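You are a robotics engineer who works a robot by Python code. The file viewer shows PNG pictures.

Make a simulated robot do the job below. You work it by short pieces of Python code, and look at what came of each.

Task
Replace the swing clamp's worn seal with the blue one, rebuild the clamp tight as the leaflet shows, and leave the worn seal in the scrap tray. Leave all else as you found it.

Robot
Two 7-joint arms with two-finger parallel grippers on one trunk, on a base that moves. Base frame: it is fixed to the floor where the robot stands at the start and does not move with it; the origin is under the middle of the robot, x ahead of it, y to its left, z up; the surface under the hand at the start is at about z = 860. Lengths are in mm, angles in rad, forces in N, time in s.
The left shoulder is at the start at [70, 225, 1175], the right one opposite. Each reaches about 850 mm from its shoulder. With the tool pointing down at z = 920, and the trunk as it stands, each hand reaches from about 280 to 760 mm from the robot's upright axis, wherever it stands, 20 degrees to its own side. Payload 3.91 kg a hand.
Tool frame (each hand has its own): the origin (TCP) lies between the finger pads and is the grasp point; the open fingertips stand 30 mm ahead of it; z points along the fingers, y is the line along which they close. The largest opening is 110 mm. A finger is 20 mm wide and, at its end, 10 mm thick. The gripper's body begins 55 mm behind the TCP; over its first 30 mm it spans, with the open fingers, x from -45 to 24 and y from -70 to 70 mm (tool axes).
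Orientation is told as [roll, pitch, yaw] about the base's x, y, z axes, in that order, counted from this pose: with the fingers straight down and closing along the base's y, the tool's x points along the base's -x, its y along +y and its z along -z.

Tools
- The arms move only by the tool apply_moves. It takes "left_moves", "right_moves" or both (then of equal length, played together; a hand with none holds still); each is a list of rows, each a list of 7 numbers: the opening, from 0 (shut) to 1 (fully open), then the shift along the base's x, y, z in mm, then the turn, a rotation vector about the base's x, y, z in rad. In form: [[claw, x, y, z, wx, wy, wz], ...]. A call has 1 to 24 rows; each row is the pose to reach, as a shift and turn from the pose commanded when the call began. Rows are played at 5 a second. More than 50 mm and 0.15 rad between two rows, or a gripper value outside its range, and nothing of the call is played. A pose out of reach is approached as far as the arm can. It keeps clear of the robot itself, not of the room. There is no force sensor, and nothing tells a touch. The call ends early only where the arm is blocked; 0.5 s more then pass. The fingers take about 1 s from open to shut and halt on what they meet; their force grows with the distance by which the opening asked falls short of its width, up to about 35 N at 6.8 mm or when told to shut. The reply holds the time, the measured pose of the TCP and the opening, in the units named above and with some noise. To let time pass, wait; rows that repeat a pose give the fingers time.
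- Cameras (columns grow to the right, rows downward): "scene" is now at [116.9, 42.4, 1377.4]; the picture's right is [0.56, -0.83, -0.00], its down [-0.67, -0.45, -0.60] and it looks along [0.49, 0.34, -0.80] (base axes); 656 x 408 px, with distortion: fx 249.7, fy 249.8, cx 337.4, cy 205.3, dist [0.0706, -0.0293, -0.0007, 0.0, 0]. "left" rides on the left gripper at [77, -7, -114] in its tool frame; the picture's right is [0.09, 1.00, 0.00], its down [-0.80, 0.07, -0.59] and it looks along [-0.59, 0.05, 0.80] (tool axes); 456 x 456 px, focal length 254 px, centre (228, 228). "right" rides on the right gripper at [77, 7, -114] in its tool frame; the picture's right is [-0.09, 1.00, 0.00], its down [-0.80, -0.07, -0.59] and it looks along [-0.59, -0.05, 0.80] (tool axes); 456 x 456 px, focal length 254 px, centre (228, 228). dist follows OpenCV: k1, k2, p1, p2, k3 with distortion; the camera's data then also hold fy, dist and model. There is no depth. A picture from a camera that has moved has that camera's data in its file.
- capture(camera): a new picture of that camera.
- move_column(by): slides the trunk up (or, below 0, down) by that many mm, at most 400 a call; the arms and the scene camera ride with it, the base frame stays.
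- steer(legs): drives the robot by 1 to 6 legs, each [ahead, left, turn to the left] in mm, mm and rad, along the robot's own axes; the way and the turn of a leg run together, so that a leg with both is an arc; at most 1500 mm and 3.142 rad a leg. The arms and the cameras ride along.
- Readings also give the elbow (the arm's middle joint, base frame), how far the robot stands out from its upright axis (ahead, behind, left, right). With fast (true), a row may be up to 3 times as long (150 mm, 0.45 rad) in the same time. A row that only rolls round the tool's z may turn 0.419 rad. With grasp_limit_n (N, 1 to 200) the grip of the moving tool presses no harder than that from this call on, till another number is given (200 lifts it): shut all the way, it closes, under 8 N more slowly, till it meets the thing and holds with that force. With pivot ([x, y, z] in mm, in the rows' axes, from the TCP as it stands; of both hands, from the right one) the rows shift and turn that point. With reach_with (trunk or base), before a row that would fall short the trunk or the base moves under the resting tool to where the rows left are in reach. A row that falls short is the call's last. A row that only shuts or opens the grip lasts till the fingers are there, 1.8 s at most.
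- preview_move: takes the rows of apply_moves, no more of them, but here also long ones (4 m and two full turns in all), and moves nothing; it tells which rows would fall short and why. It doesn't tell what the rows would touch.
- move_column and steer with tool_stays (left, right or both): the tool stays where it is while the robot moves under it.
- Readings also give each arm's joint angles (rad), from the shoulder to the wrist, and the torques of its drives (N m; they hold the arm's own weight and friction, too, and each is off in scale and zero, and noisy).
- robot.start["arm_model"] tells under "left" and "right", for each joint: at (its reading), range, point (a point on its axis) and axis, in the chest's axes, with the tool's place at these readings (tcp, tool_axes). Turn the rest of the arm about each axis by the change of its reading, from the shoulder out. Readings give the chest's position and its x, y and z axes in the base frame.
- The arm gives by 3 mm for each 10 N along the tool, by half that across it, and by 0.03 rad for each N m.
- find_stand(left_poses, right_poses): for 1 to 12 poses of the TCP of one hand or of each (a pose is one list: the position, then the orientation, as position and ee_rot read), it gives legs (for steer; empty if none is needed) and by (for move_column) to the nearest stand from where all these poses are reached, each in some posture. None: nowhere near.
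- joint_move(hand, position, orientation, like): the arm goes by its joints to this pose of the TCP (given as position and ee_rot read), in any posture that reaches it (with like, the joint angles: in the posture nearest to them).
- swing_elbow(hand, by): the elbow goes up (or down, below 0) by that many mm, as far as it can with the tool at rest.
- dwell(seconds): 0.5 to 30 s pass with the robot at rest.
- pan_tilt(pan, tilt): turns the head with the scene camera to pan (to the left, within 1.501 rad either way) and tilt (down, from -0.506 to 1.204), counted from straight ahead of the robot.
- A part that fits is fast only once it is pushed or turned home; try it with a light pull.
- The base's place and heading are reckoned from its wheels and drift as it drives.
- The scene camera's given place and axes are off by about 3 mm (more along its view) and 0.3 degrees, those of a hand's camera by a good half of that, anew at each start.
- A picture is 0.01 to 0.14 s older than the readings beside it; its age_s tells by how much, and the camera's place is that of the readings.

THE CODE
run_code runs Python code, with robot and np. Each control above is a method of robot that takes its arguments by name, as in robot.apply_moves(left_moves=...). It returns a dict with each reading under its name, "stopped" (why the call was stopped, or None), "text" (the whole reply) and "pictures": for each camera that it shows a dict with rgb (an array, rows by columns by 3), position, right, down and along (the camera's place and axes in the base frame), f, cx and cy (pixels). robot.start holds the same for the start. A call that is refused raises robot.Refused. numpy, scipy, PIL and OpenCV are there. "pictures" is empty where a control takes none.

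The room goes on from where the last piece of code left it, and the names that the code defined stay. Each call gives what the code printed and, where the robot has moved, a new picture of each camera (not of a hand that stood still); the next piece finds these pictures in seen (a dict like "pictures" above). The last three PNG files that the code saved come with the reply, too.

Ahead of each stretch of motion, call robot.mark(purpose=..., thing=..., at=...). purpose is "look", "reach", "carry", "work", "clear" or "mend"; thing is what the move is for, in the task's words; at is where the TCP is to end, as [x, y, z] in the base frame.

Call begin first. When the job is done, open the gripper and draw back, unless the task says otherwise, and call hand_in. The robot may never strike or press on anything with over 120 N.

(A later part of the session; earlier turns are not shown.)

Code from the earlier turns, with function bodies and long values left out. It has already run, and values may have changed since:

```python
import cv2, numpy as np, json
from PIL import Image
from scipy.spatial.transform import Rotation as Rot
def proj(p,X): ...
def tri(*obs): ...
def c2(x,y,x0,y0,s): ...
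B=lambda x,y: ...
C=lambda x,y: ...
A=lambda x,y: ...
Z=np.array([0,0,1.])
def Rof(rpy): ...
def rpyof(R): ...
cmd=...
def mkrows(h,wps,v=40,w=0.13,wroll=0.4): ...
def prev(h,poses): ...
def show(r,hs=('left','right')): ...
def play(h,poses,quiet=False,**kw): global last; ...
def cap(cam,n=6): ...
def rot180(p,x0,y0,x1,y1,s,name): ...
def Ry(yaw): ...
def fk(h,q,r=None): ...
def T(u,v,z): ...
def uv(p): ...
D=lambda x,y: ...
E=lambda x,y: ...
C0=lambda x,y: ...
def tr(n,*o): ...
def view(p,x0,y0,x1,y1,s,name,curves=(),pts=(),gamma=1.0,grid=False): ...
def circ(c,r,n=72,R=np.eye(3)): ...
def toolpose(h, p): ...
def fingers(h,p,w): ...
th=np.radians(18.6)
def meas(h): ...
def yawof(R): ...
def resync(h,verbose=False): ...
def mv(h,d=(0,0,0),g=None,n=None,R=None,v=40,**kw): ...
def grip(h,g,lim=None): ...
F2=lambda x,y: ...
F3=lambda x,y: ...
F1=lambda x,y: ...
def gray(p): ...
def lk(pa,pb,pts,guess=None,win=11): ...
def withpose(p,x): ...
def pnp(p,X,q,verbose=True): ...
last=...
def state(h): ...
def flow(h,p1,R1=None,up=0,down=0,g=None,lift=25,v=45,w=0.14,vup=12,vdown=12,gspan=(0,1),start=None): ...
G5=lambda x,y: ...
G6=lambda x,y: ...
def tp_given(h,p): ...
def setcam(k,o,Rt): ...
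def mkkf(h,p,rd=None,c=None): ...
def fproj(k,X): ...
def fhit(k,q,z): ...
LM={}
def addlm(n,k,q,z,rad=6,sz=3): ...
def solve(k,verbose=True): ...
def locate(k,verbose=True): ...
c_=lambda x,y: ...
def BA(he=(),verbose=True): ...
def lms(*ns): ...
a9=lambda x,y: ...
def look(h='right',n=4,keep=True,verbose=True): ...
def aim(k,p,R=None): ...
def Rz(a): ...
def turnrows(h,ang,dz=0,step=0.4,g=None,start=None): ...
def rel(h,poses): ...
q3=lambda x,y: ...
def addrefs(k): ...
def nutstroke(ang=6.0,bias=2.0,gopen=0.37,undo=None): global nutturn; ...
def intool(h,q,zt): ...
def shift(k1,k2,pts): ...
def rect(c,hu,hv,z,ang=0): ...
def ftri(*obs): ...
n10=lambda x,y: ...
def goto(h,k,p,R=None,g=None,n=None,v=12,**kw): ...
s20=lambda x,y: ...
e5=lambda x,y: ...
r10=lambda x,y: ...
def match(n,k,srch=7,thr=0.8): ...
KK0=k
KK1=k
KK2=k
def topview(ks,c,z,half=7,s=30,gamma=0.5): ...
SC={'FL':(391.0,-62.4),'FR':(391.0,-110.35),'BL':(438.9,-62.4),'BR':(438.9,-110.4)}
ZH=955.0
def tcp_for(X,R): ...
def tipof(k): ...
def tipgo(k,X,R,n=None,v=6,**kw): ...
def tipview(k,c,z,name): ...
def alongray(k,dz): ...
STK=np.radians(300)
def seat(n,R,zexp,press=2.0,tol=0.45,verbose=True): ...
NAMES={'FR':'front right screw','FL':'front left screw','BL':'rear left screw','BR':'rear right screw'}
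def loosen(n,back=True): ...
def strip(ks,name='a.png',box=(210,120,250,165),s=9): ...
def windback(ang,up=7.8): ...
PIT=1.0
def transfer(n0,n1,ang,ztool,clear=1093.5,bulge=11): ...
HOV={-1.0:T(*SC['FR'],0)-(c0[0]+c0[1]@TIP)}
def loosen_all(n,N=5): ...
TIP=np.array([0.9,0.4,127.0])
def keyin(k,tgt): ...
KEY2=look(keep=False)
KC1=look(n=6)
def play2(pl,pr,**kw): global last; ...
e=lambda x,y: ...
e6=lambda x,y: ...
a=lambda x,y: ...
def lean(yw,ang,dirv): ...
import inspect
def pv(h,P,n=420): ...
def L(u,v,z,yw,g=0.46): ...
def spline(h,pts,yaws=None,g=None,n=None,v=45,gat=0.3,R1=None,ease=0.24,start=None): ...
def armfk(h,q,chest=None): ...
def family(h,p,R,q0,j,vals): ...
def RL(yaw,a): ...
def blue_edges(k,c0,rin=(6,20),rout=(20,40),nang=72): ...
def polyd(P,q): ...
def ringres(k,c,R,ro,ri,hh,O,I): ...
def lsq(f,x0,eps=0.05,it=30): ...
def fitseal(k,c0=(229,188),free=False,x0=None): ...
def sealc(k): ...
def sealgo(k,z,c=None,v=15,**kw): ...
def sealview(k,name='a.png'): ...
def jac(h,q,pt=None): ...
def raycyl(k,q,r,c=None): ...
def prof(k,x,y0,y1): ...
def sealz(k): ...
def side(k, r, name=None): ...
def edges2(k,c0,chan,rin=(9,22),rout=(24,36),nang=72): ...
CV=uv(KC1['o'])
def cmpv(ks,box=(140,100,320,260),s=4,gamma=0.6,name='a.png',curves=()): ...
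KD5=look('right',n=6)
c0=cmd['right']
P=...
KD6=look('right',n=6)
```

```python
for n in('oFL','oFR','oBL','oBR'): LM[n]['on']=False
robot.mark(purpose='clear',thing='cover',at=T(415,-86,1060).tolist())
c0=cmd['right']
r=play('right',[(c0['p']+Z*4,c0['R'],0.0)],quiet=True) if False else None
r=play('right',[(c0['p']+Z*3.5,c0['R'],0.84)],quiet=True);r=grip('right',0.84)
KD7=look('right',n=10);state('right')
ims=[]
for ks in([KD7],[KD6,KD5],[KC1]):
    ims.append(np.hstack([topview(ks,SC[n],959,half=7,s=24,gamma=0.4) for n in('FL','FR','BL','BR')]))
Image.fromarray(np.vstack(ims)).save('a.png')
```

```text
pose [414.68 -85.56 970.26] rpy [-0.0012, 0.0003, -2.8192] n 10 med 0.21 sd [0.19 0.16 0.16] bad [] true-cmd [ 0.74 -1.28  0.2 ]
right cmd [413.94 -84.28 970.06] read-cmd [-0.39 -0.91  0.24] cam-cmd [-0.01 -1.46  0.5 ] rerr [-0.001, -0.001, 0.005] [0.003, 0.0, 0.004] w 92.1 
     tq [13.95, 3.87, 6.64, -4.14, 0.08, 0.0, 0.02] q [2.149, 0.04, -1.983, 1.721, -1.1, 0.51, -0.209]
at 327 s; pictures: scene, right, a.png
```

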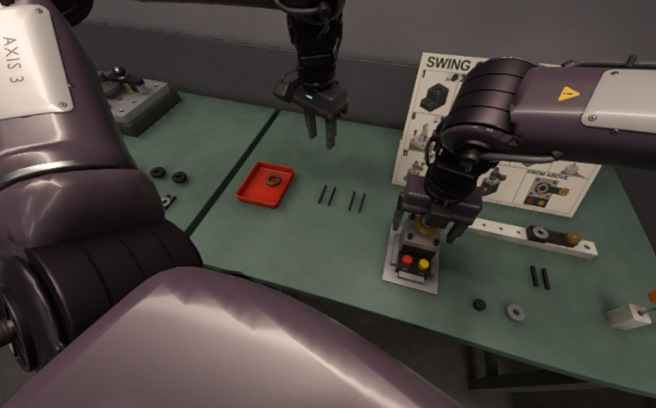

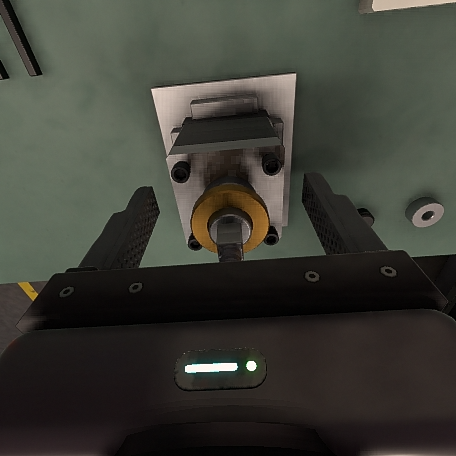

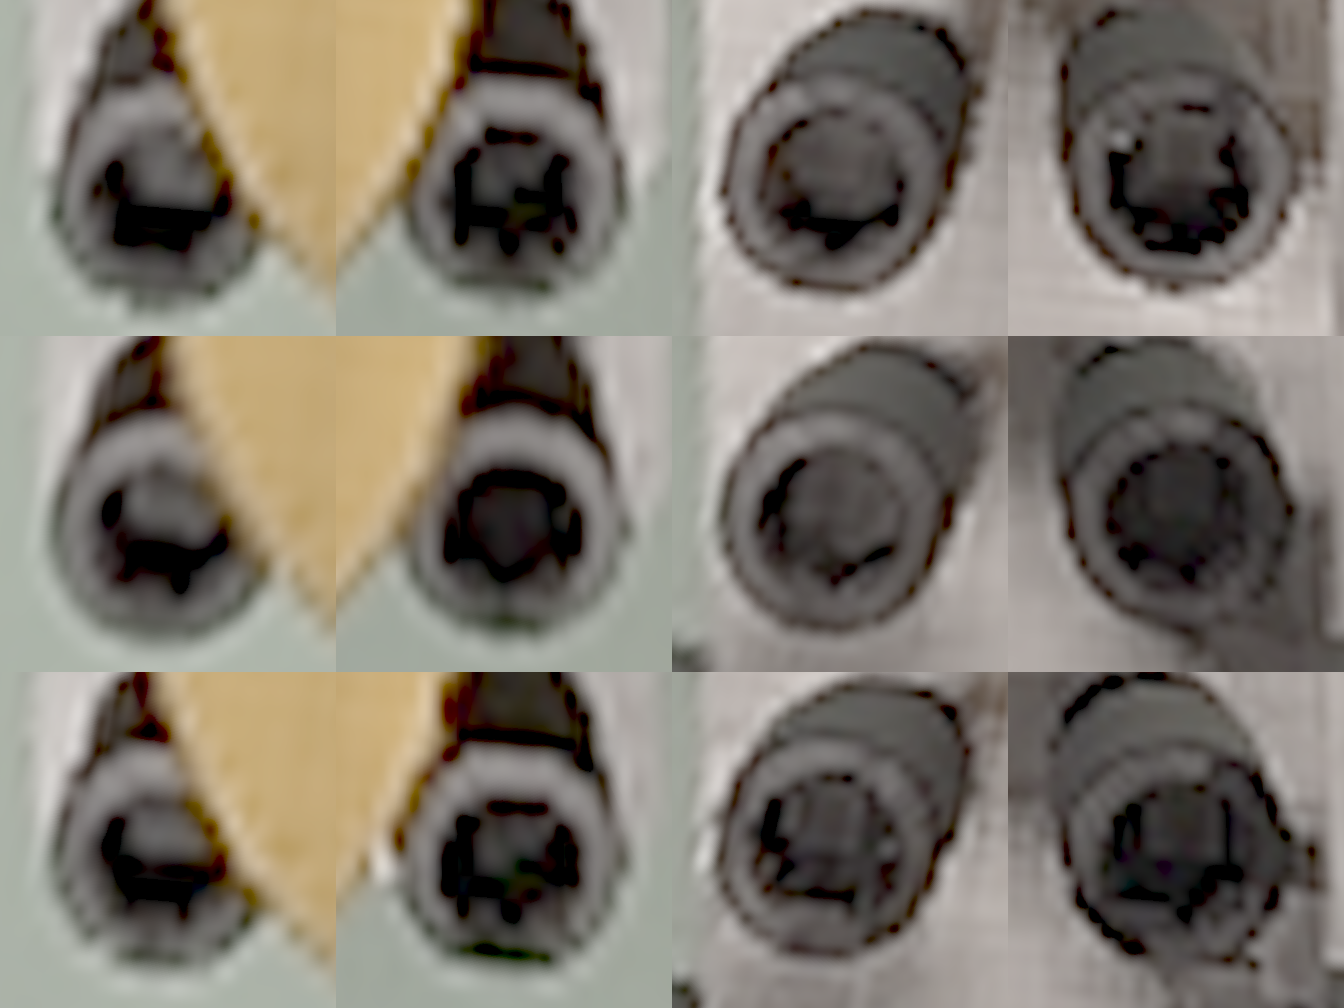

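```python
HEX={'FR':0,'FL':18,'BL':2,'BR':12}
P=flow('right',KK0['cmd'][0]+T(-0.8,0,-4),R1=KK0['cmd'][1],up=88,lift=(12,0),vup=30)
print([np.round(uv(p)).tolist() for p,R,g in P]);t_=pv('right',P);print(t_)
if 'every row' in t_:
    robot.mark(purpose='reach',thing='hex key',at=T(374.3,-456.4,992).tolist())
    r=play('right',P);KE0=look('right',n=6)
    cmpv([KK0,KE0],box=(160,100,300,220),s=5,curves=[np.array([T(375.3,-456.2,910),T(375.3,-456.2,982)])])
```

```text
[[414.0, -84.0, 999.0], [414.0, -84.0, 1029.0], [414.0, -84.0, 1058.0], [411.0, -110.0, 1062.0], [408.0, -139.0, 1063.0], [405.0, -172.0, 1062.0], [401.0, -210.0, 1061.0], [396.0, -251.0, 1060.0], [392.0, -293.0, 1057.0], [387.0, -334.0, 1054.0], [383.0, -372.0, 1050.0], [380.0, -404.0, 1045.0], [377.0, -433.0, 1039.0], [374.0, -455.0, 1026.0]]
every row is in reach
right pos [ 501.5 -313.2 1025.6] rot [0.002, 0.002, -2.812] w 92.1 err [ 2.75 -0.02 -0.4 ] 
   q [2.473, 0.747, -2.499, 1.698, -1.265, 0.574, -1.161] tq [13.61, -5.25, 6.77, -4.45, 0.11, -0.02, 0.02]
  pose [ 376.51 -455.84 1025.4 ] rpy [0.0028, -0.0003, -2.8115] n 4 med 0.10 sd [0.27 0.27 0.5 ] bad [] true-cmd [ 2.11 -1.24 -0.6 ]
at 331 s; pictures: scene, right, a.png
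```

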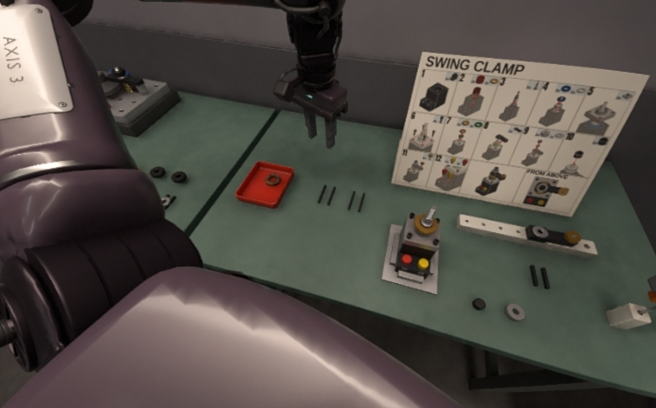

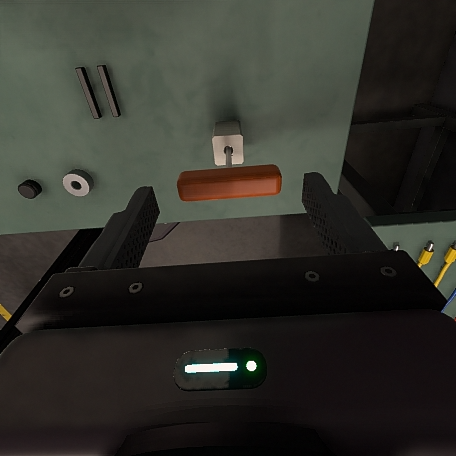

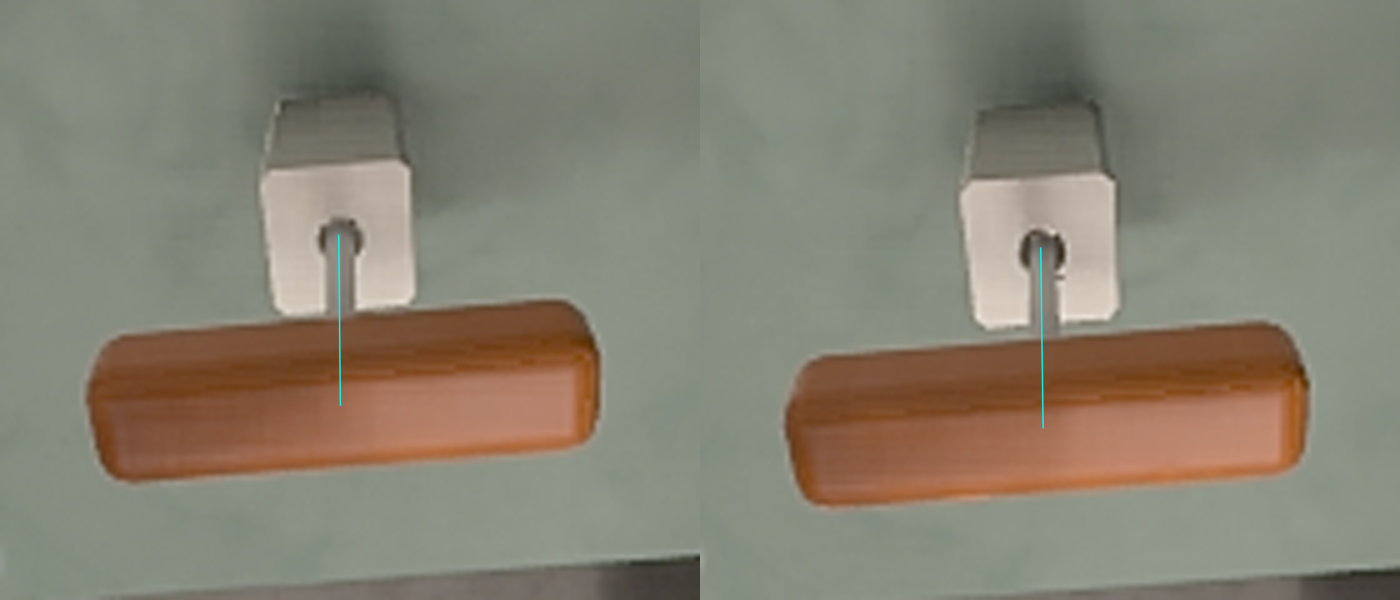

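```python
r=goto('right',KE0,T(374.5,-456.6,991.8),Rof([0,0,-2.814]),v=12);state('right')
KE1=look('right',n=6);cmpv([KK1,KE1],box=(140,110,320,250),s=4)
```

```text
right cmd [ 372.39 -455.36  992.4 ] read-cmd [ 1.07 -2.21 -1.7 ] cam-cmd [ 1.84 -2.08 -0.62] rerr [-0.004, -0.003, 0.007] [-0.002, -0.002, 0.006] w 92.1 
     tq [13.63, -5.46, 7.07, -4.0, 0.11, -0.01, 0.04] q [2.395, 0.791, -2.475, 1.719, -1.236, 0.494, -1.145]
  pose [ 374.34 -457.77  991.07] rpy [0.0025, 0.0009, -2.8119] n 3 med 0.10 sd [0.23 0.21 0.49] bad [] true-cmd [ 1.95 -2.41 -1.34]
at 332 s; pictures: scene, right, a.png
```

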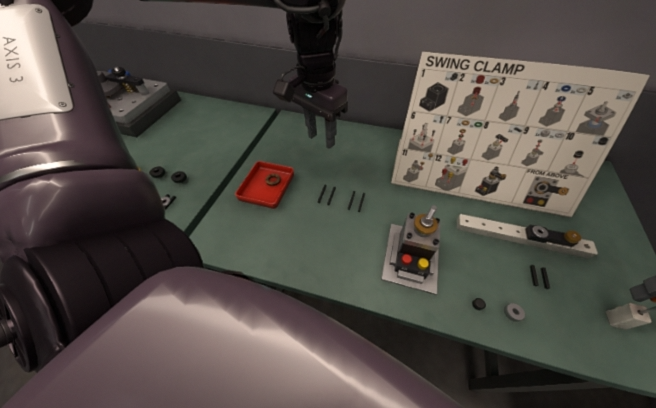

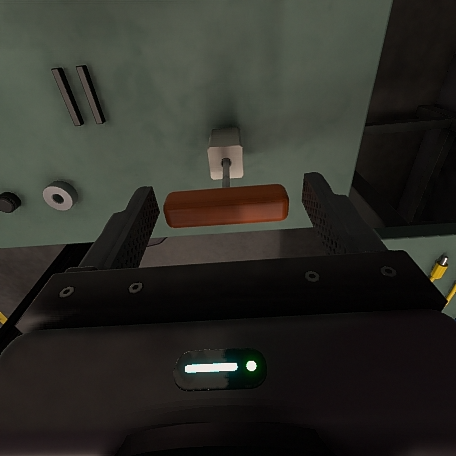

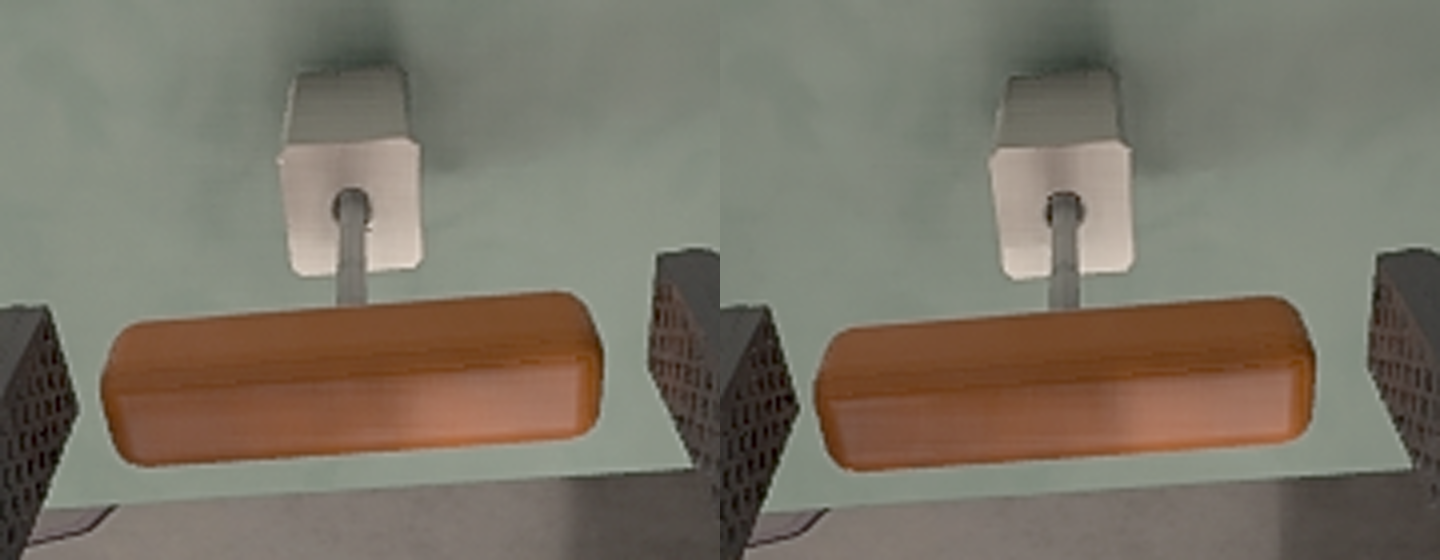

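```python
r=mv('right',(0,1.2,0.4),n=1);r=grip('right',0.0,200);state('right')
KE2=look('right',n=6)
robot.mark(purpose='carry',thing='hex key',at=T(*SC['FR'],1090).tolist())
cmpv([KK2,KE2],box=(140,110,320,250),s=4)
```

```text
right cmd [ 372.39 -454.16  992.8 ] read-cmd [ 1.83 -2.72 -0.3 ] cam-cmd [ 2.33 -1.92  0.84] rerr [-0.004, -0.001, -0.001] [0.001, 0.002, 0.001] w 70.9 
     tq [13.08, -4.68, 6.5, -3.51, 0.06, -0.22, 0.03] q [2.393, 0.787, -2.471, 1.716, -1.239, 0.501, -1.138]
  pose [ 374.56 -455.89  992.61] rpy [0.0003, -0.0018, -2.8179] n 3 med 0.09 sd [0.23 0.22 0.49] bad [] true-cmd [ 2.17 -1.73 -0.2 ]
at 334 s; pictures: scene, right, a.png
```

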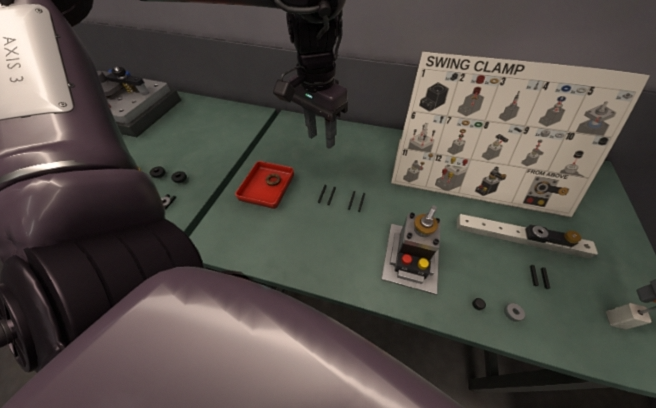

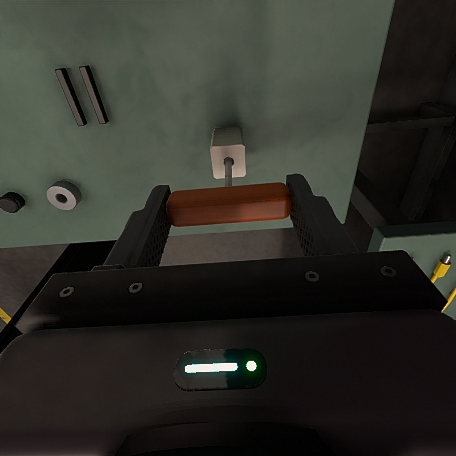

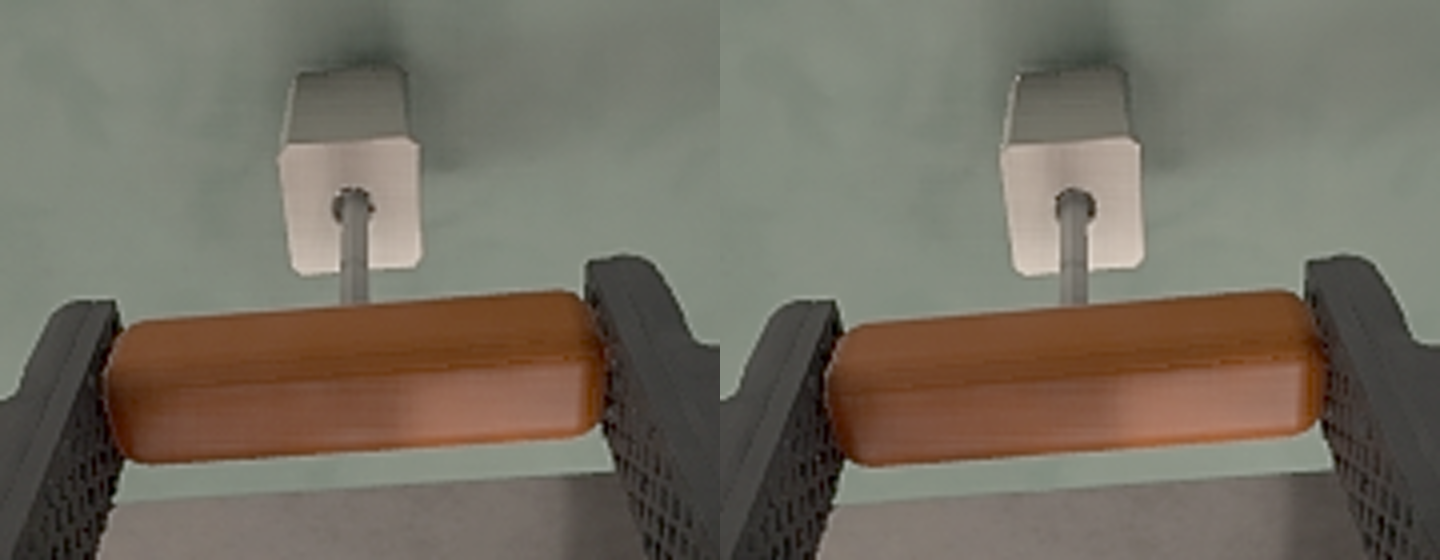

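```python
D2R=np.pi/180
TIP=np.array([0.6,0.6,127.2])
def Rk(yaw): return Ry(yaw)
c0=cmd['right']
for ydeg in(-30,-90):
    ang=(th+ydeg*D2R)-yawof(c0['R']) if False else (th+ydeg*D2R)-rpyof(c0['R'])[2]
    Re=Ry(th+ydeg*D2R);pe=tcp_for(T(*SC['FR'],0),Re)-T(1.0,-1.5,0);pe[2]=1091
    rv=Rot.from_matrix(Re@c0['R'].T).as_rotvec()
    P=flow('right',pe,R1=rv,up=60,down=0,lift=(15,12),vup=20,w=0.25)
    print(ydeg,ang,len(P),pv('right',P))
print([np.round(uv(p)).tolist() for p,R,g in P])
```

```text
-30 2.6205307068986112 17 every row is in reach
-90 1.5733331557020136 13 every row is in reach
[[372.0, -454.0, 1013.0], [372.0, -454.0, 1033.0], [372.0, -454.0, 1053.0], [373.0, -436.0, 1072.0], [375.0, -407.0, 1081.0], [376.0, -372.0, 1088.0], [378.0, -331.0, 1093.0], [381.0, -287.0, 1096.0], [383.0, -244.0, 1098.0], [385.0, -203.0, 1098.0], [386.0, -167.0, 1098.0], [388.0, -136.0, 1096.0], [389.0, -109.0, 1091.0]]
at 334 s; pictures: scene
```

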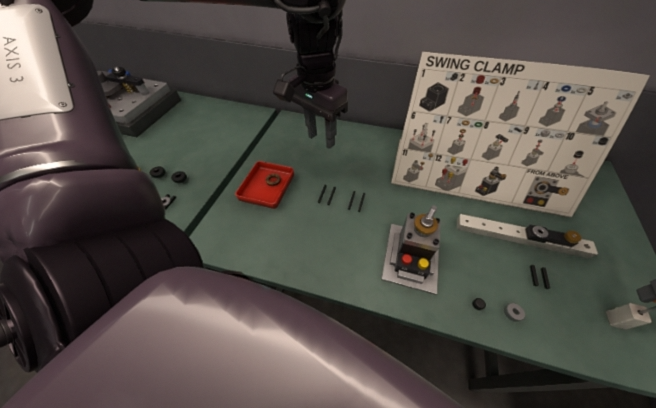

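```python
Re=Ry(th-30*D2R);pe=tcp_for(T(*SC['FR'],0),Re)-T(1.0,-1.5,0);pe[2]=1091
P=flow('right',pe,R1=Rot.from_matrix(Re@c0['R'].T).as_rotvec(),up=60,down=0,lift=(15,12),vup=20,w=0.27)
robot.mark(purpose='carry',thing='hex key',at=pe.tolist())
r=play('right',P[:3],quiet=True) if False else None
r=play('right',P,quiet=True,fast=True);state('right')
k=look(n=6);print(uv(tipof(k)));tipview(k,SC['FR'],959,'a.png');KT0=k
```

```text
right cmd [ 390.02 -109.62 1091.  ] read-cmd [ 2.8  -1.14 -0.9 ] cam-cmd [ 3.48 -1.57  0.29] rerr [0.007, 0.005, 0.001] [0.003, 0.004, 0.002] w 70.9 
     tq [11.12, 4.85, 4.37, -6.37, 0.12, 0.05, 0.03] q [2.58, 0.119, -2.087, 1.808, -0.934, 0.887, -2.794]
  pose [ 393.26 -110.76 1090.79] rpy [0.0048, 0.0035, -0.1963] n 13 med 0.11 sd [0.33 0.28 0.27] bad [] true-cmd [ 3.24 -1.14 -0.21]
[ 392.95 -109.19  963.6 ]
at 337 s; pictures: scene, right, a.png
```

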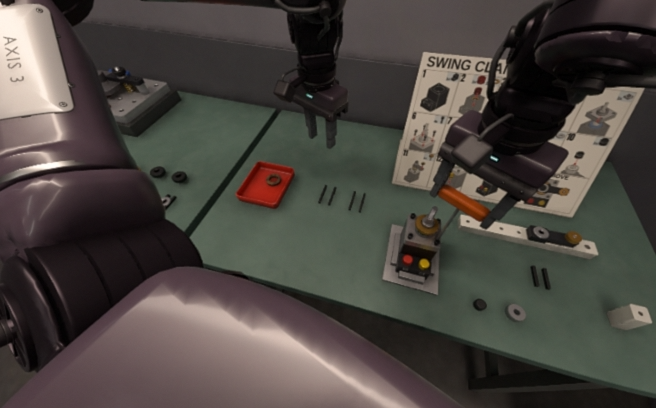

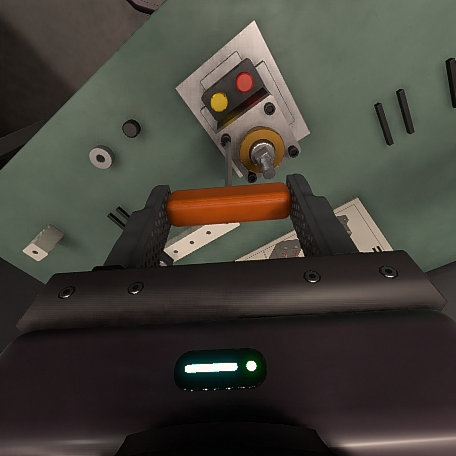

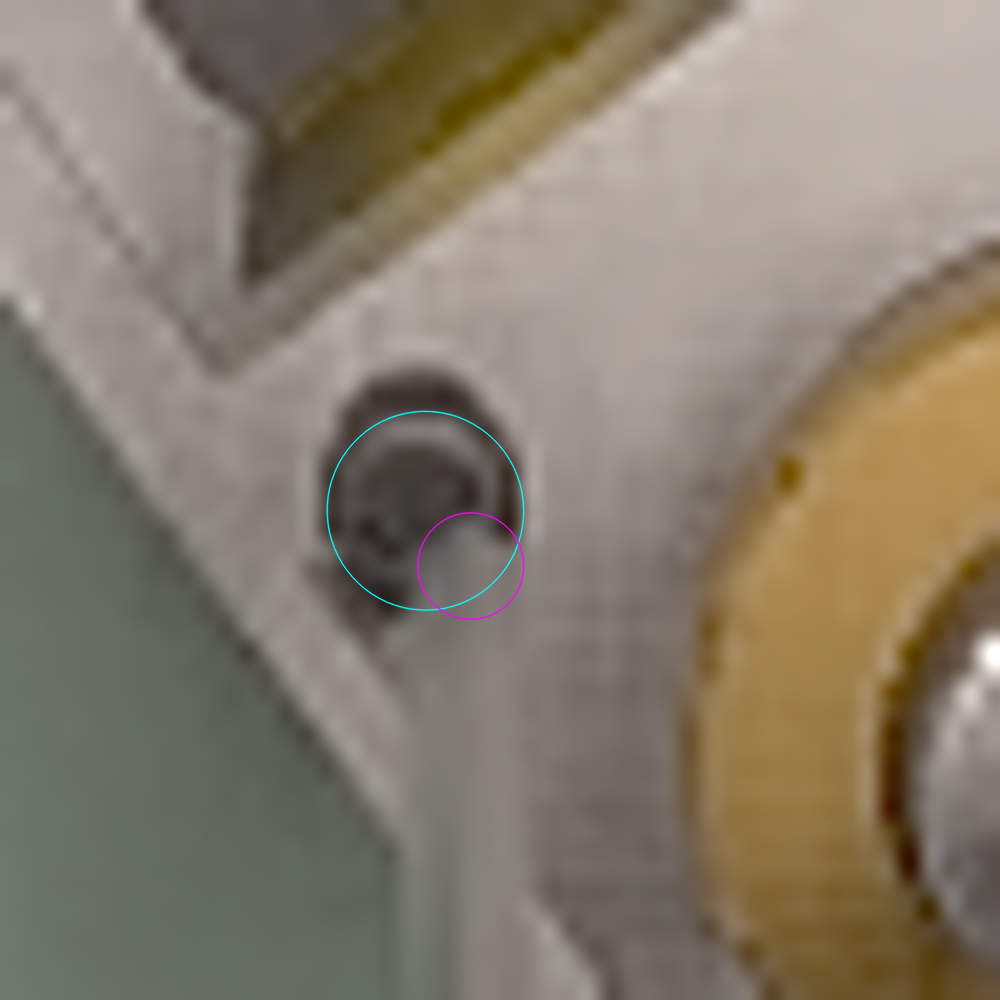

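```python
robot.mark(purpose='work',thing=NAMES['FR'],at=T(*SC['FR'],1083).tolist())
k=seat('FR',None,1083.2);state('right');tipview(k,SC['FR'],959,'a.png')
```

```text
hover tip [ 392.95 -109.19  963.59] err [-2.15 -1.11] n 13;   hover tip [ 389.97 -110.81  964.03] err [0.83 0.51] n 12; seated z 1083.15 (exp 1083.20) tip [ 390.23 -109.95  955.95] z-cmd 2.18 free 0.23
right cmd [ 388.7  -110.22 1080.97] read-cmd [ 1.82 -0.82  1.63] cam-cmd [ 2.95 -0.39  2.73] rerr [0.005, 0.004, 0.002] [-0.0, 0.002, 0.004] w 70.9 
     tq [9.75, 3.12, 4.21, -4.9, 0.21, 0.02, 0.06] q [2.567, 0.119, -2.086, 1.824, -0.929, 0.866, -2.782]
at 339 s; pictures: scene, right, a.png
```

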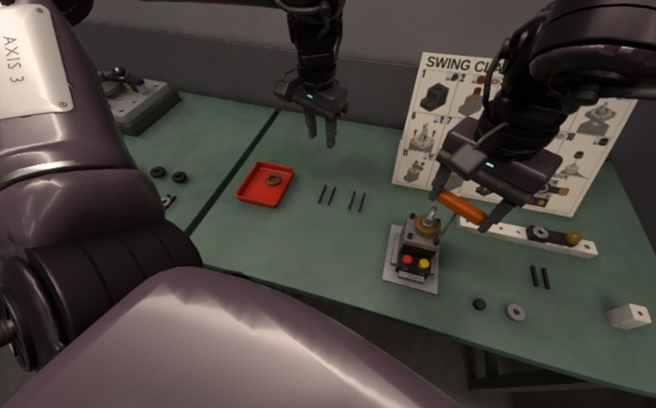

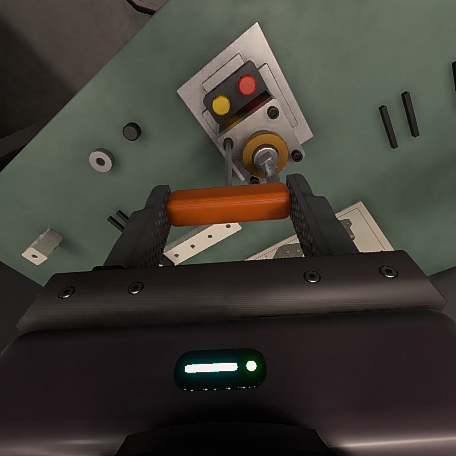

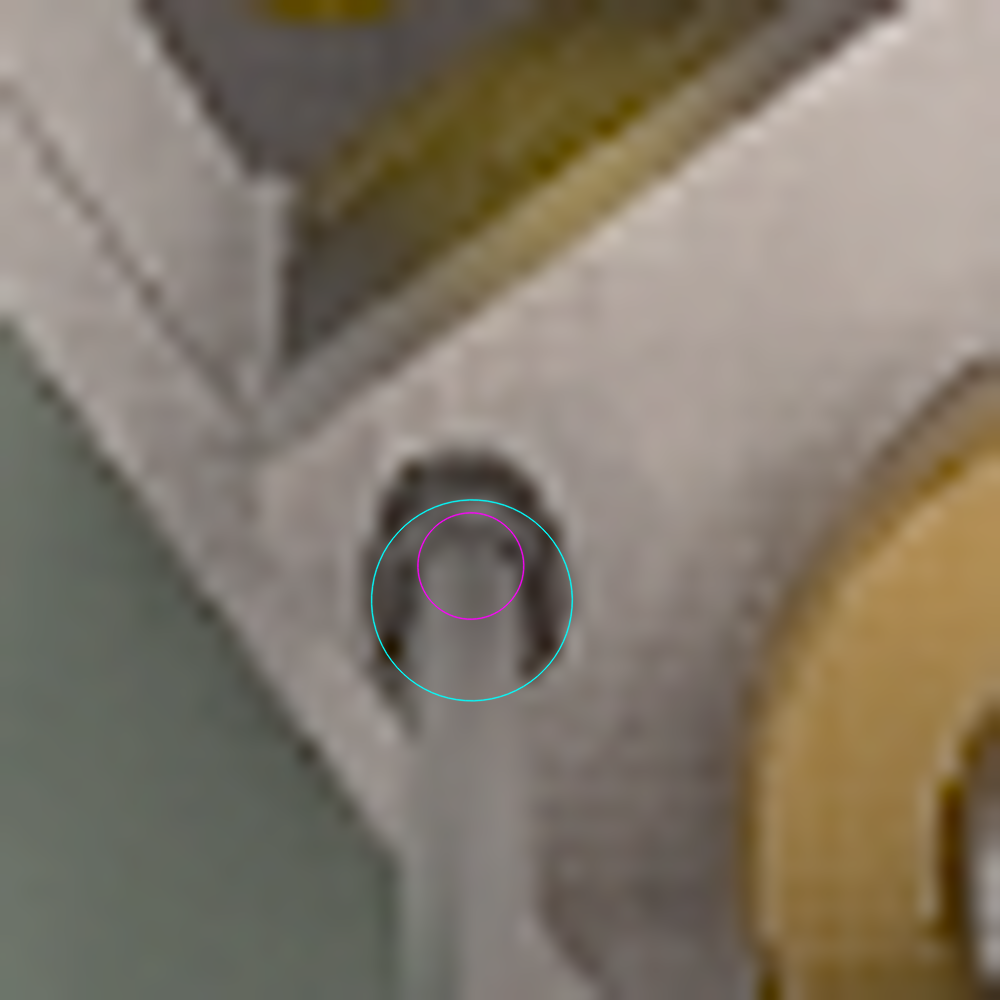

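```python
done={n:0.0 for n in SC};zs={n:1083.2 for n in SC};TL=[]
def yawerr(): 
    return float(Rot.from_matrix(Rof(last['right_ee_rot'])@cmd['right']['R'].T).as_rotvec()[2])
def cw(n,ang,step=0.41,dz=None):
    r=play('right',turnrows('right',-ang,dz=-ang*PIT/2/np.pi if dz is None else dz,step=step),quiet=True)
    k=look(keep=False,verbose=False,n=3);done[n]+=ang;dzz=k['o'][2]-zs[n];zs[n]=k['o'][2];TL.append(k)
    print(n,'turns %.3f'%(done[n]/2/np.pi),'z %.2f'%k['o'][2],'dz %.2f'%dzz,'tip',uv(tipof(k))[:2],'z-cmd %.2f'%(k['o'][2]-k['cmd'][0][2]),'n',len(k['obs']),'q7',last['right_joint angles'][6],'tq7',last['right_joint torques'][6],'yawerr %.3f'%yawerr(),'w',last['right_gripper_width'])
    return k
zs['FR']=1083.15
k=cw('FR',320*D2R);tipview(k,SC['FR'],958.2,'a.png')
```

```text
FR turns 0.889 z 1082.42 dz -0.73 tip [ 390.18 -110.47] z-cmd 2.34 n 20 q7 2.658 tq7 0.04 yawerr 0.005 w 70.9
at 342 s; pictures: scene, right, a.png
```

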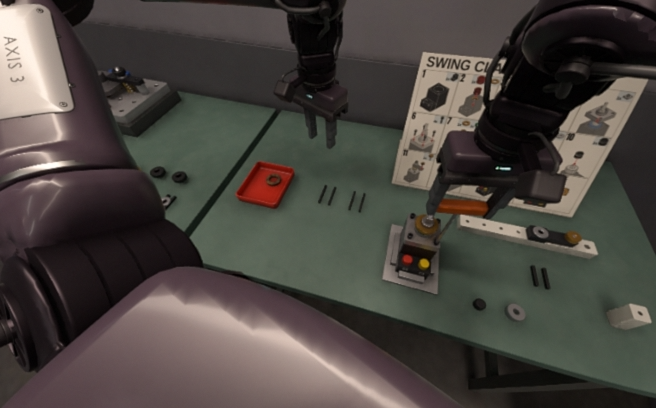

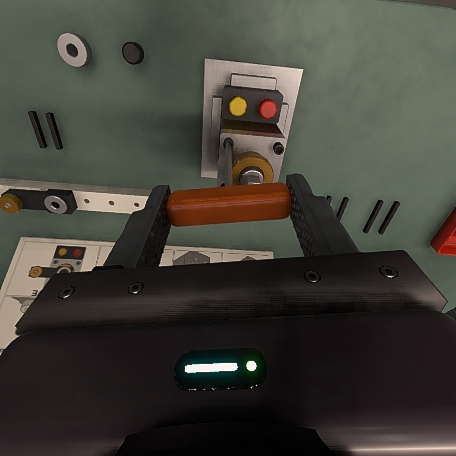

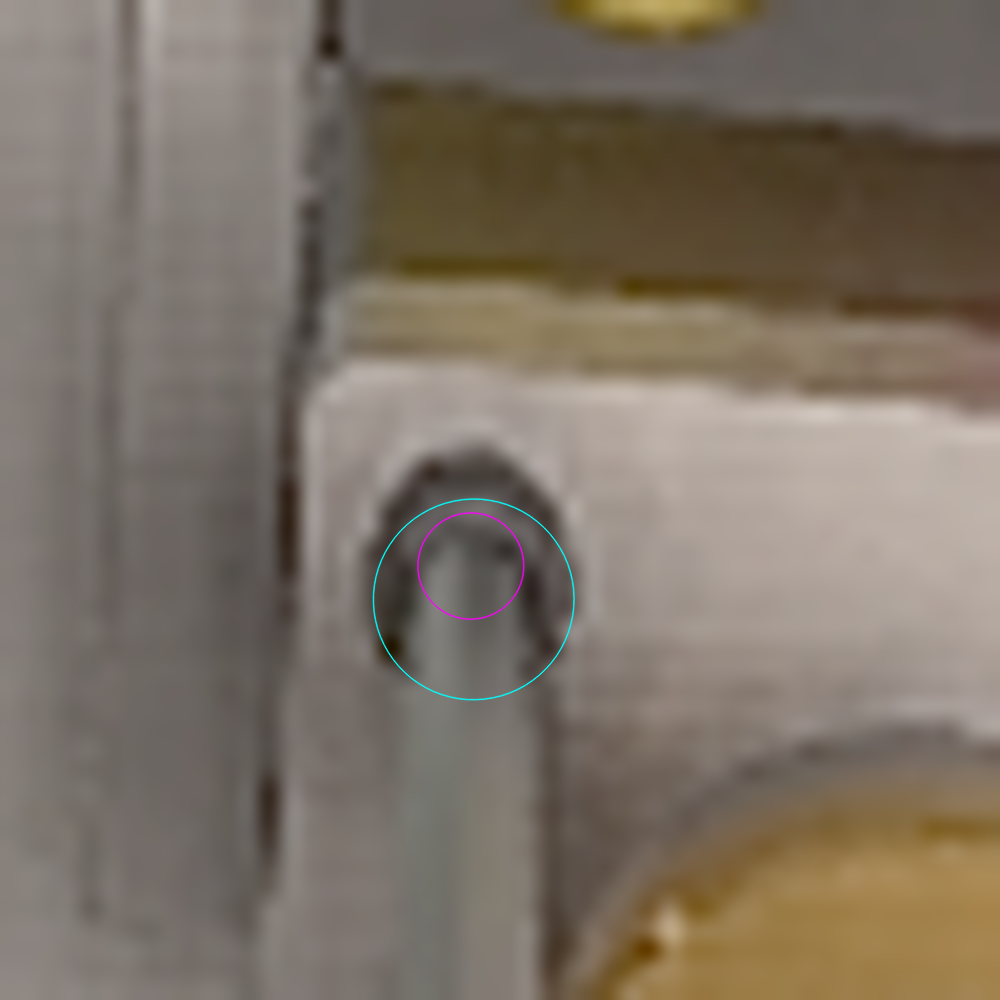

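```python
def reseat(n,back=STK):
    robot.mark(purpose='work',thing=NAMES[n],at=T(*SC[n],zs[n]).tolist())
    if back: windback(back)
    k0=seat(n,None,zs[n]);TL.append(k0)
    ok=k0['o'][2]<zs[n]+1.2
    if not ok: print('NOT SEATED')
    return ok
for i in range(2):
    if not reseat('FR'): break
    k=cw('FR',STK)
strip(TL[-5:],s=6)
```

```text
hover tip [ 389.99 -112.32  961.12] err [0.81 2.02] n 14;   hover tip [ 391.26 -109.63  960.69] err [-0.46 -0.67] n 14; seated z 1082.70 (exp 1082.42) tip [ 390.31 -110.17  955.51] z-cmd 2.29 free 0.01
FR turns 1.722 z 1081.53 dz -0.89 tip [ 390.07 -110.55] z-cmd 1.95 n 19 q7 2.653 tq7 0.04 yawerr 0.003 w 70.9
   hover tip [ 389.01 -111.27  960.54] err [1.79 0.97] n 14;   hover tip [ 391.18 -110.3   960.01] err [-0.38 -0.  ] n 14; seated z 1081.79 (exp 1081.53) tip [ 390.41 -109.87  954.59] z-cmd 2.09 free -0.17
FR turns 2.556 z 1080.69 dz -0.84 tip [ 390.03 -110.4 ] z-cmd 1.83 n 19 q7 2.676 tq7 0.04 yawerr -0.001 w 70.9
at 358 s; pictures: scene, a.png
```

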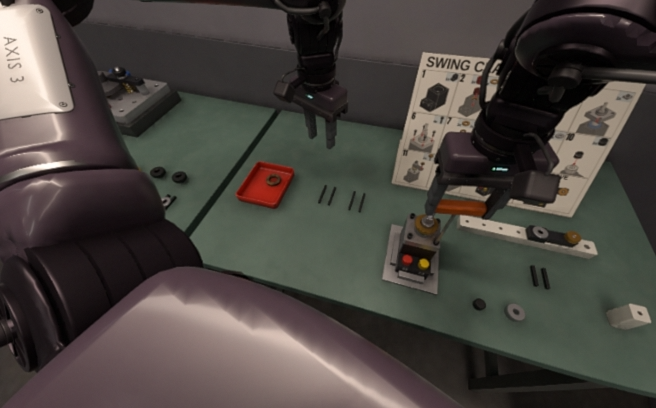

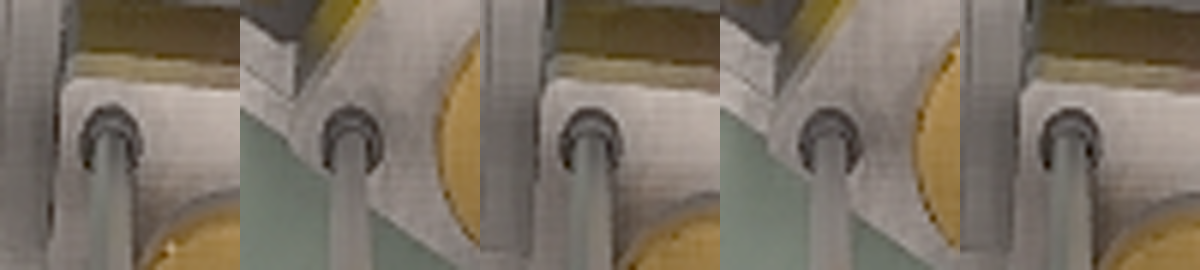

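```python
WB=T(0.9,1.0,0)
def windback(ang,up=7.6):
    c=cmd['right'];s=dict(p=c['p']+Z*up,R=c['R'],g=0);rows=turnrows('right',ang,step=0.41,start=s);N=len(rows)
    rows=[(p+WB*(i+1)/N,R,g) for i,(p,R,g) in enumerate(rows)]
    return play('right',[(c['p']+Z*up*0.6,c['R'],0),(s['p'],c['R'],0)]+rows,quiet=True)
if reseat('FR'):
    k=cw('FR',STK)
    if reseat('FR'):
        k=cw('FR',170*D2R)
strip(TL[-4:],s=6)
```

```text
hover tip [ 391.88 -108.03  959.66] err [-1.08 -2.27] n 14;   hover tip [ 391.21 -110.62  959.04] err [-0.41  0.32] n 14; seated z 1081.02 (exp 1080.69) tip [ 390.43 -110.06  953.83] z-cmd 2.10 free -0.23
FR turns 3.389 z 1079.90 dz -0.79 tip [ 390.08 -110.39] z-cmd 1.81 n 19 q7 2.681 tq7 0.05 yawerr 0.001 w 70.9
   hover tip [ 391.05 -109.39  958.22] err [-0.25 -0.91] n 14; seated z 1080.17 (exp 1079.90) tip [ 390.48 -109.98  952.98] z-cmd 2.00 free -0.27
FR turns 3.861 z 1079.98 dz 0.08 tip [ 390.85 -111.09] z-cmd 2.28 n 6 q7 0.408 tq7 0.05 yawerr 0.007 w 70.9
at 373 s; pictures: scene, right, a.png
```

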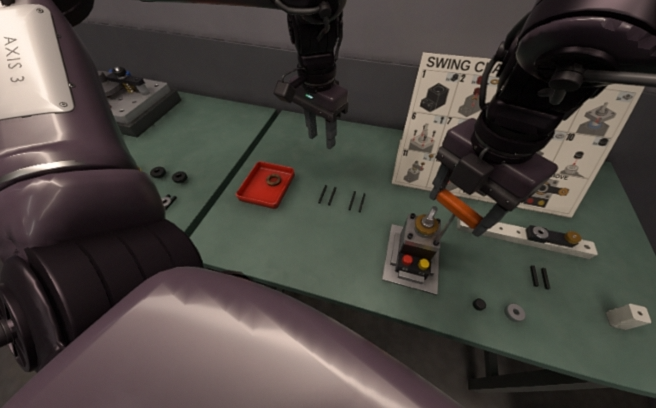

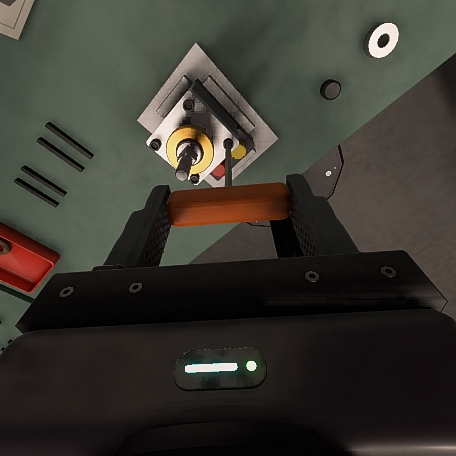

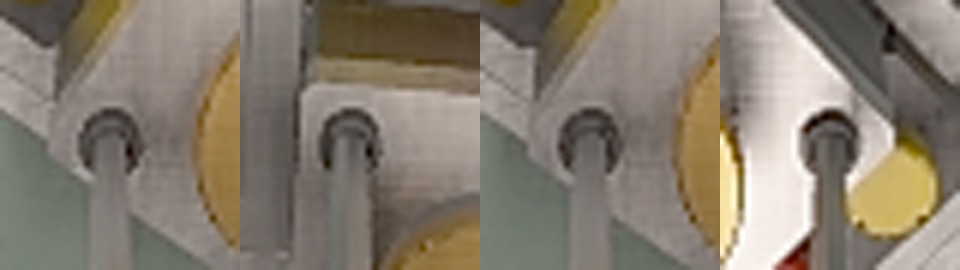

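```python
def tq7(n=3):
    v_=[last['right_joint torques'][6]]
    return float(np.mean(v_))
def cwq(n,ang):
    r=play('right',turnrows('right',-ang,dz=-ang*PIT/2/np.pi,step=0.41),quiet=True);done[n]+=ang
    t7=last['right_joint torques'][6]
    print('  turns %.3f tq7 %.2f yawerr %.3f w %.1f q7 %.3f'%(done[n]/2/np.pi,t7,yawerr(),last['right_gripper_width'],last['right_joint angles'][6]),r['stopped'] or '')
    return t7
t7=cwq('FR',0.35)
for i in range(10):
    if abs(t7)>0.25 or last['right_joint angles'][6]>2.75: break
    t7=cwq('FR',0.12)
k=look(keep=False);TL.append(k);strip(TL[-2:],s=9)
```

```text
turns 3.917 tq7 0.05 yawerr -0.000 w 70.9 q7 0.763 
  turns 3.936 tq7 0.04 yawerr 0.006 w 70.9 q7 0.874 
  turns 3.955 tq7 0.05 yawerr 0.007 w 70.9 q7 0.998 
  turns 3.974 tq7 0.05 yawerr 0.001 w 70.9 q7 1.114 
  turns 3.993 tq7 0.05 yawerr 0.004 w 70.9 q7 1.250 
  turns 4.012 tq7 0.10 yawerr 0.005 w 70.9 q7 1.358 
  turns 4.031 tq7 0.13 yawerr 0.008 w 70.9 q7 1.464 
  turns 4.051 tq7 0.17 yawerr 0.010 w 70.9 q7 1.602 
  turns 4.070 tq7 0.16 yawerr 0.006 w 70.9 q7 1.710 
  turns 4.089 tq7 0.17 yawerr 0.006 w 70.9 q7 1.833 
  turns 4.108 tq7 0.19 yawerr 0.006 w 70.9 q7 1.950 
  pose [ 391.38 -110.55 1079.48] rpy [0.004, 0.0033, 1.2252] n 14 med 0.14 sd [0.34 0.28 0.26] bad [] true-cmd [ 0.85 -1.78  2.03]
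at 379 s; pictures: scene, right, a.png
```

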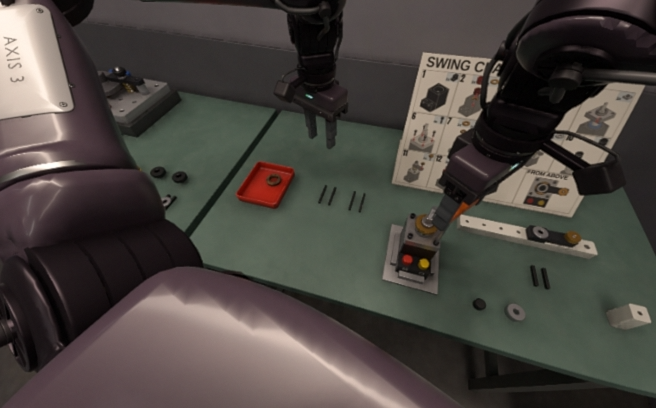

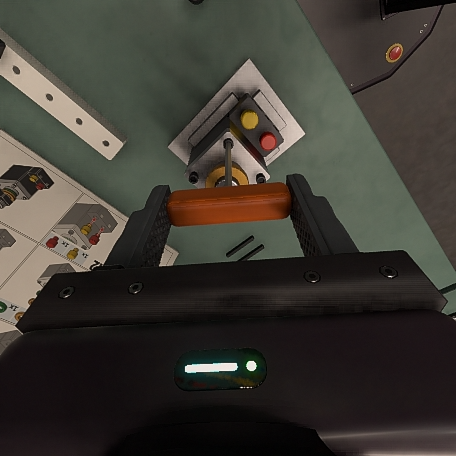

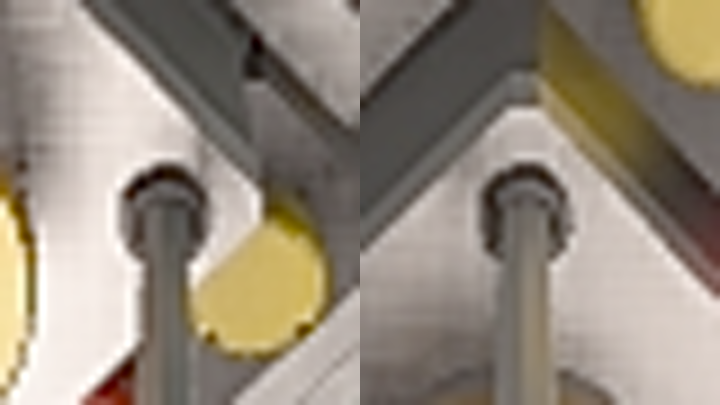

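```python
for i in range(7):
    if abs(t7)>0.7 or last['right_joint angles'][6]>2.8: break
    t7=cwq('FR',0.13)
k=look(keep=False);TL.append(k);strip(TL[-2:],s=9)
```

```text
turns 4.128 tq7 0.21 yawerr 0.011 w 70.9 q7 2.068 
  turns 4.149 tq7 0.20 yawerr 0.008 w 70.9 q7 2.220 
  turns 4.170 tq7 0.25 yawerr 0.011 w 70.9 q7 2.335 
  turns 4.191 tq7 0.25 yawerr 0.010 w 70.9 q7 2.457 
  turns 4.211 tq7 0.29 yawerr 0.011 w 70.9 q7 2.590 
  turns 4.232 tq7 0.30 yawerr 0.014 w 70.9 q7 2.731 
  turns 4.253 tq7 0.31 yawerr 0.011 w 70.9 q7 2.850 
  pose [ 390.73 -110.72 1079.35] rpy [-0.001, -0.0, 0.3203] n 20 med 0.11 sd [0.3  0.2  0.19] bad ['pBL'] true-cmd [ 0.2  -1.96  2.04]
at 382 s; pictures: scene, right, a.png
```

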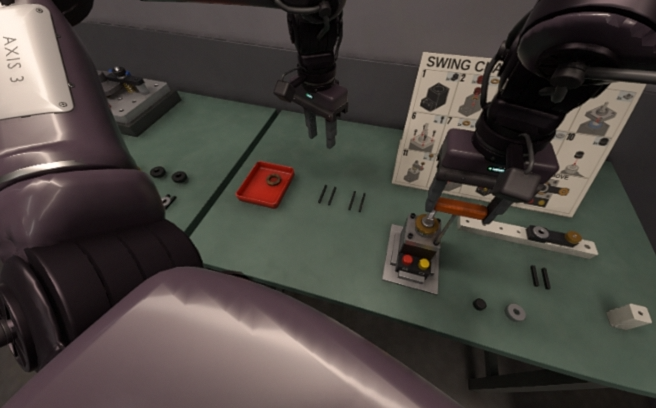

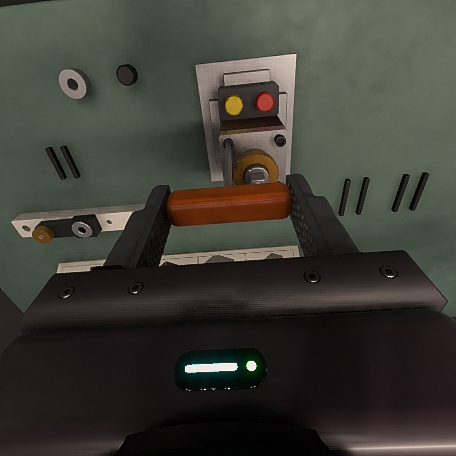

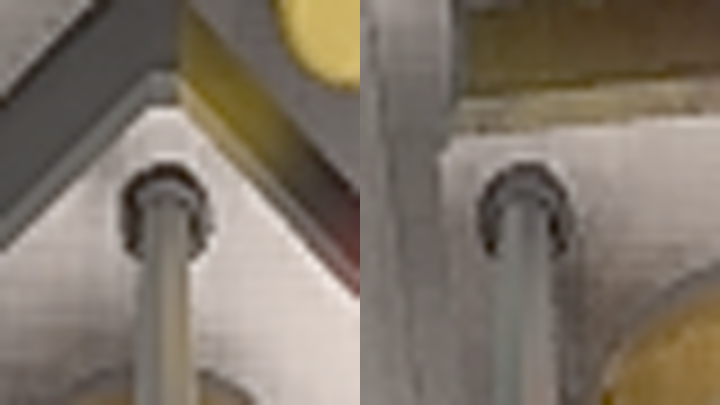

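```python
zs['FR']=1079.35;WB=T(0.6,0.2,0)
if reseat('FR'):
    t7=cwq('FR',0.5)
    for i in range(14):
        if abs(t7)>0.7: break
        t7=cwq('FR',0.12)
    k=look(keep=False);TL.append(k);strip(TL[-2:],s=9)
```

```text
hover tip [ 392.24 -109.82  957.55] err [-1.44 -0.48] n 12;   hover tip [ 390.67 -109.97  958.12] err [ 0.13 -0.33] n 12; seated z 1081.49 (exp 1079.35) tip [ 390.45 -109.86  954.3 ] z-cmd 4.55 free 0.41
NOT SEATED
at 387 s; pictures: scene, right
```

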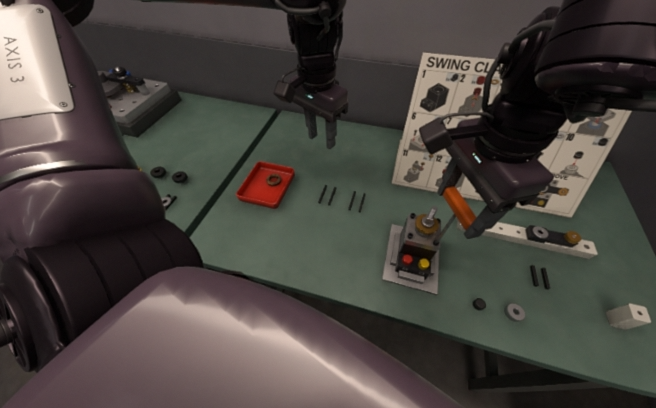

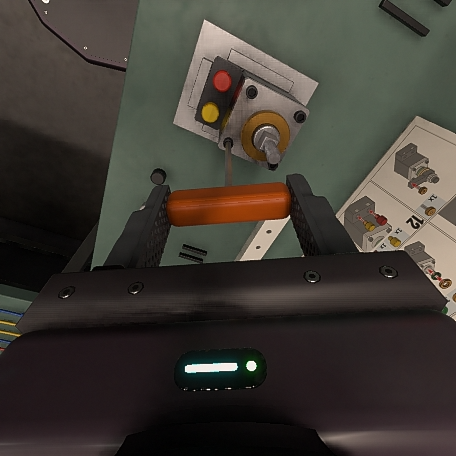

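```python
robot.mark(purpose='mend',thing=NAMES['FR'],at=T(*SC['FR'],1079.5).tolist())
r=play('right',turnrows('right',0.1,dz=0,step=0.06),quiet=True);done['FR']-=0.1
k=look(keep=False);state('right');tipview(k,SC['FR'],955,'a.png')
```

```text
pose [ 390.27 -111.95 1079.41] rpy [0.005, 0.0072, -0.6443] n 13 med 0.21 sd [0.32 0.27 0.28] bad [] true-cmd [ 0.46 -2.58  2.47]
right cmd [ 389.82 -109.37 1076.94] read-cmd [-0.16 -2.33  1.16] cam-cmd [ 1.27 -3.24  2.88] rerr [0.01, 0.004, -0.005] [0.006, 0.006, -0.004] w 70.9 
     tq [9.18, 3.75, 2.42, -4.71, 0.03, -0.12, -0.03] q [2.644, 0.086, -2.183, 1.854, -0.75, 0.895, -2.251]
at 388 s; pictures: scene, right, a.png
```

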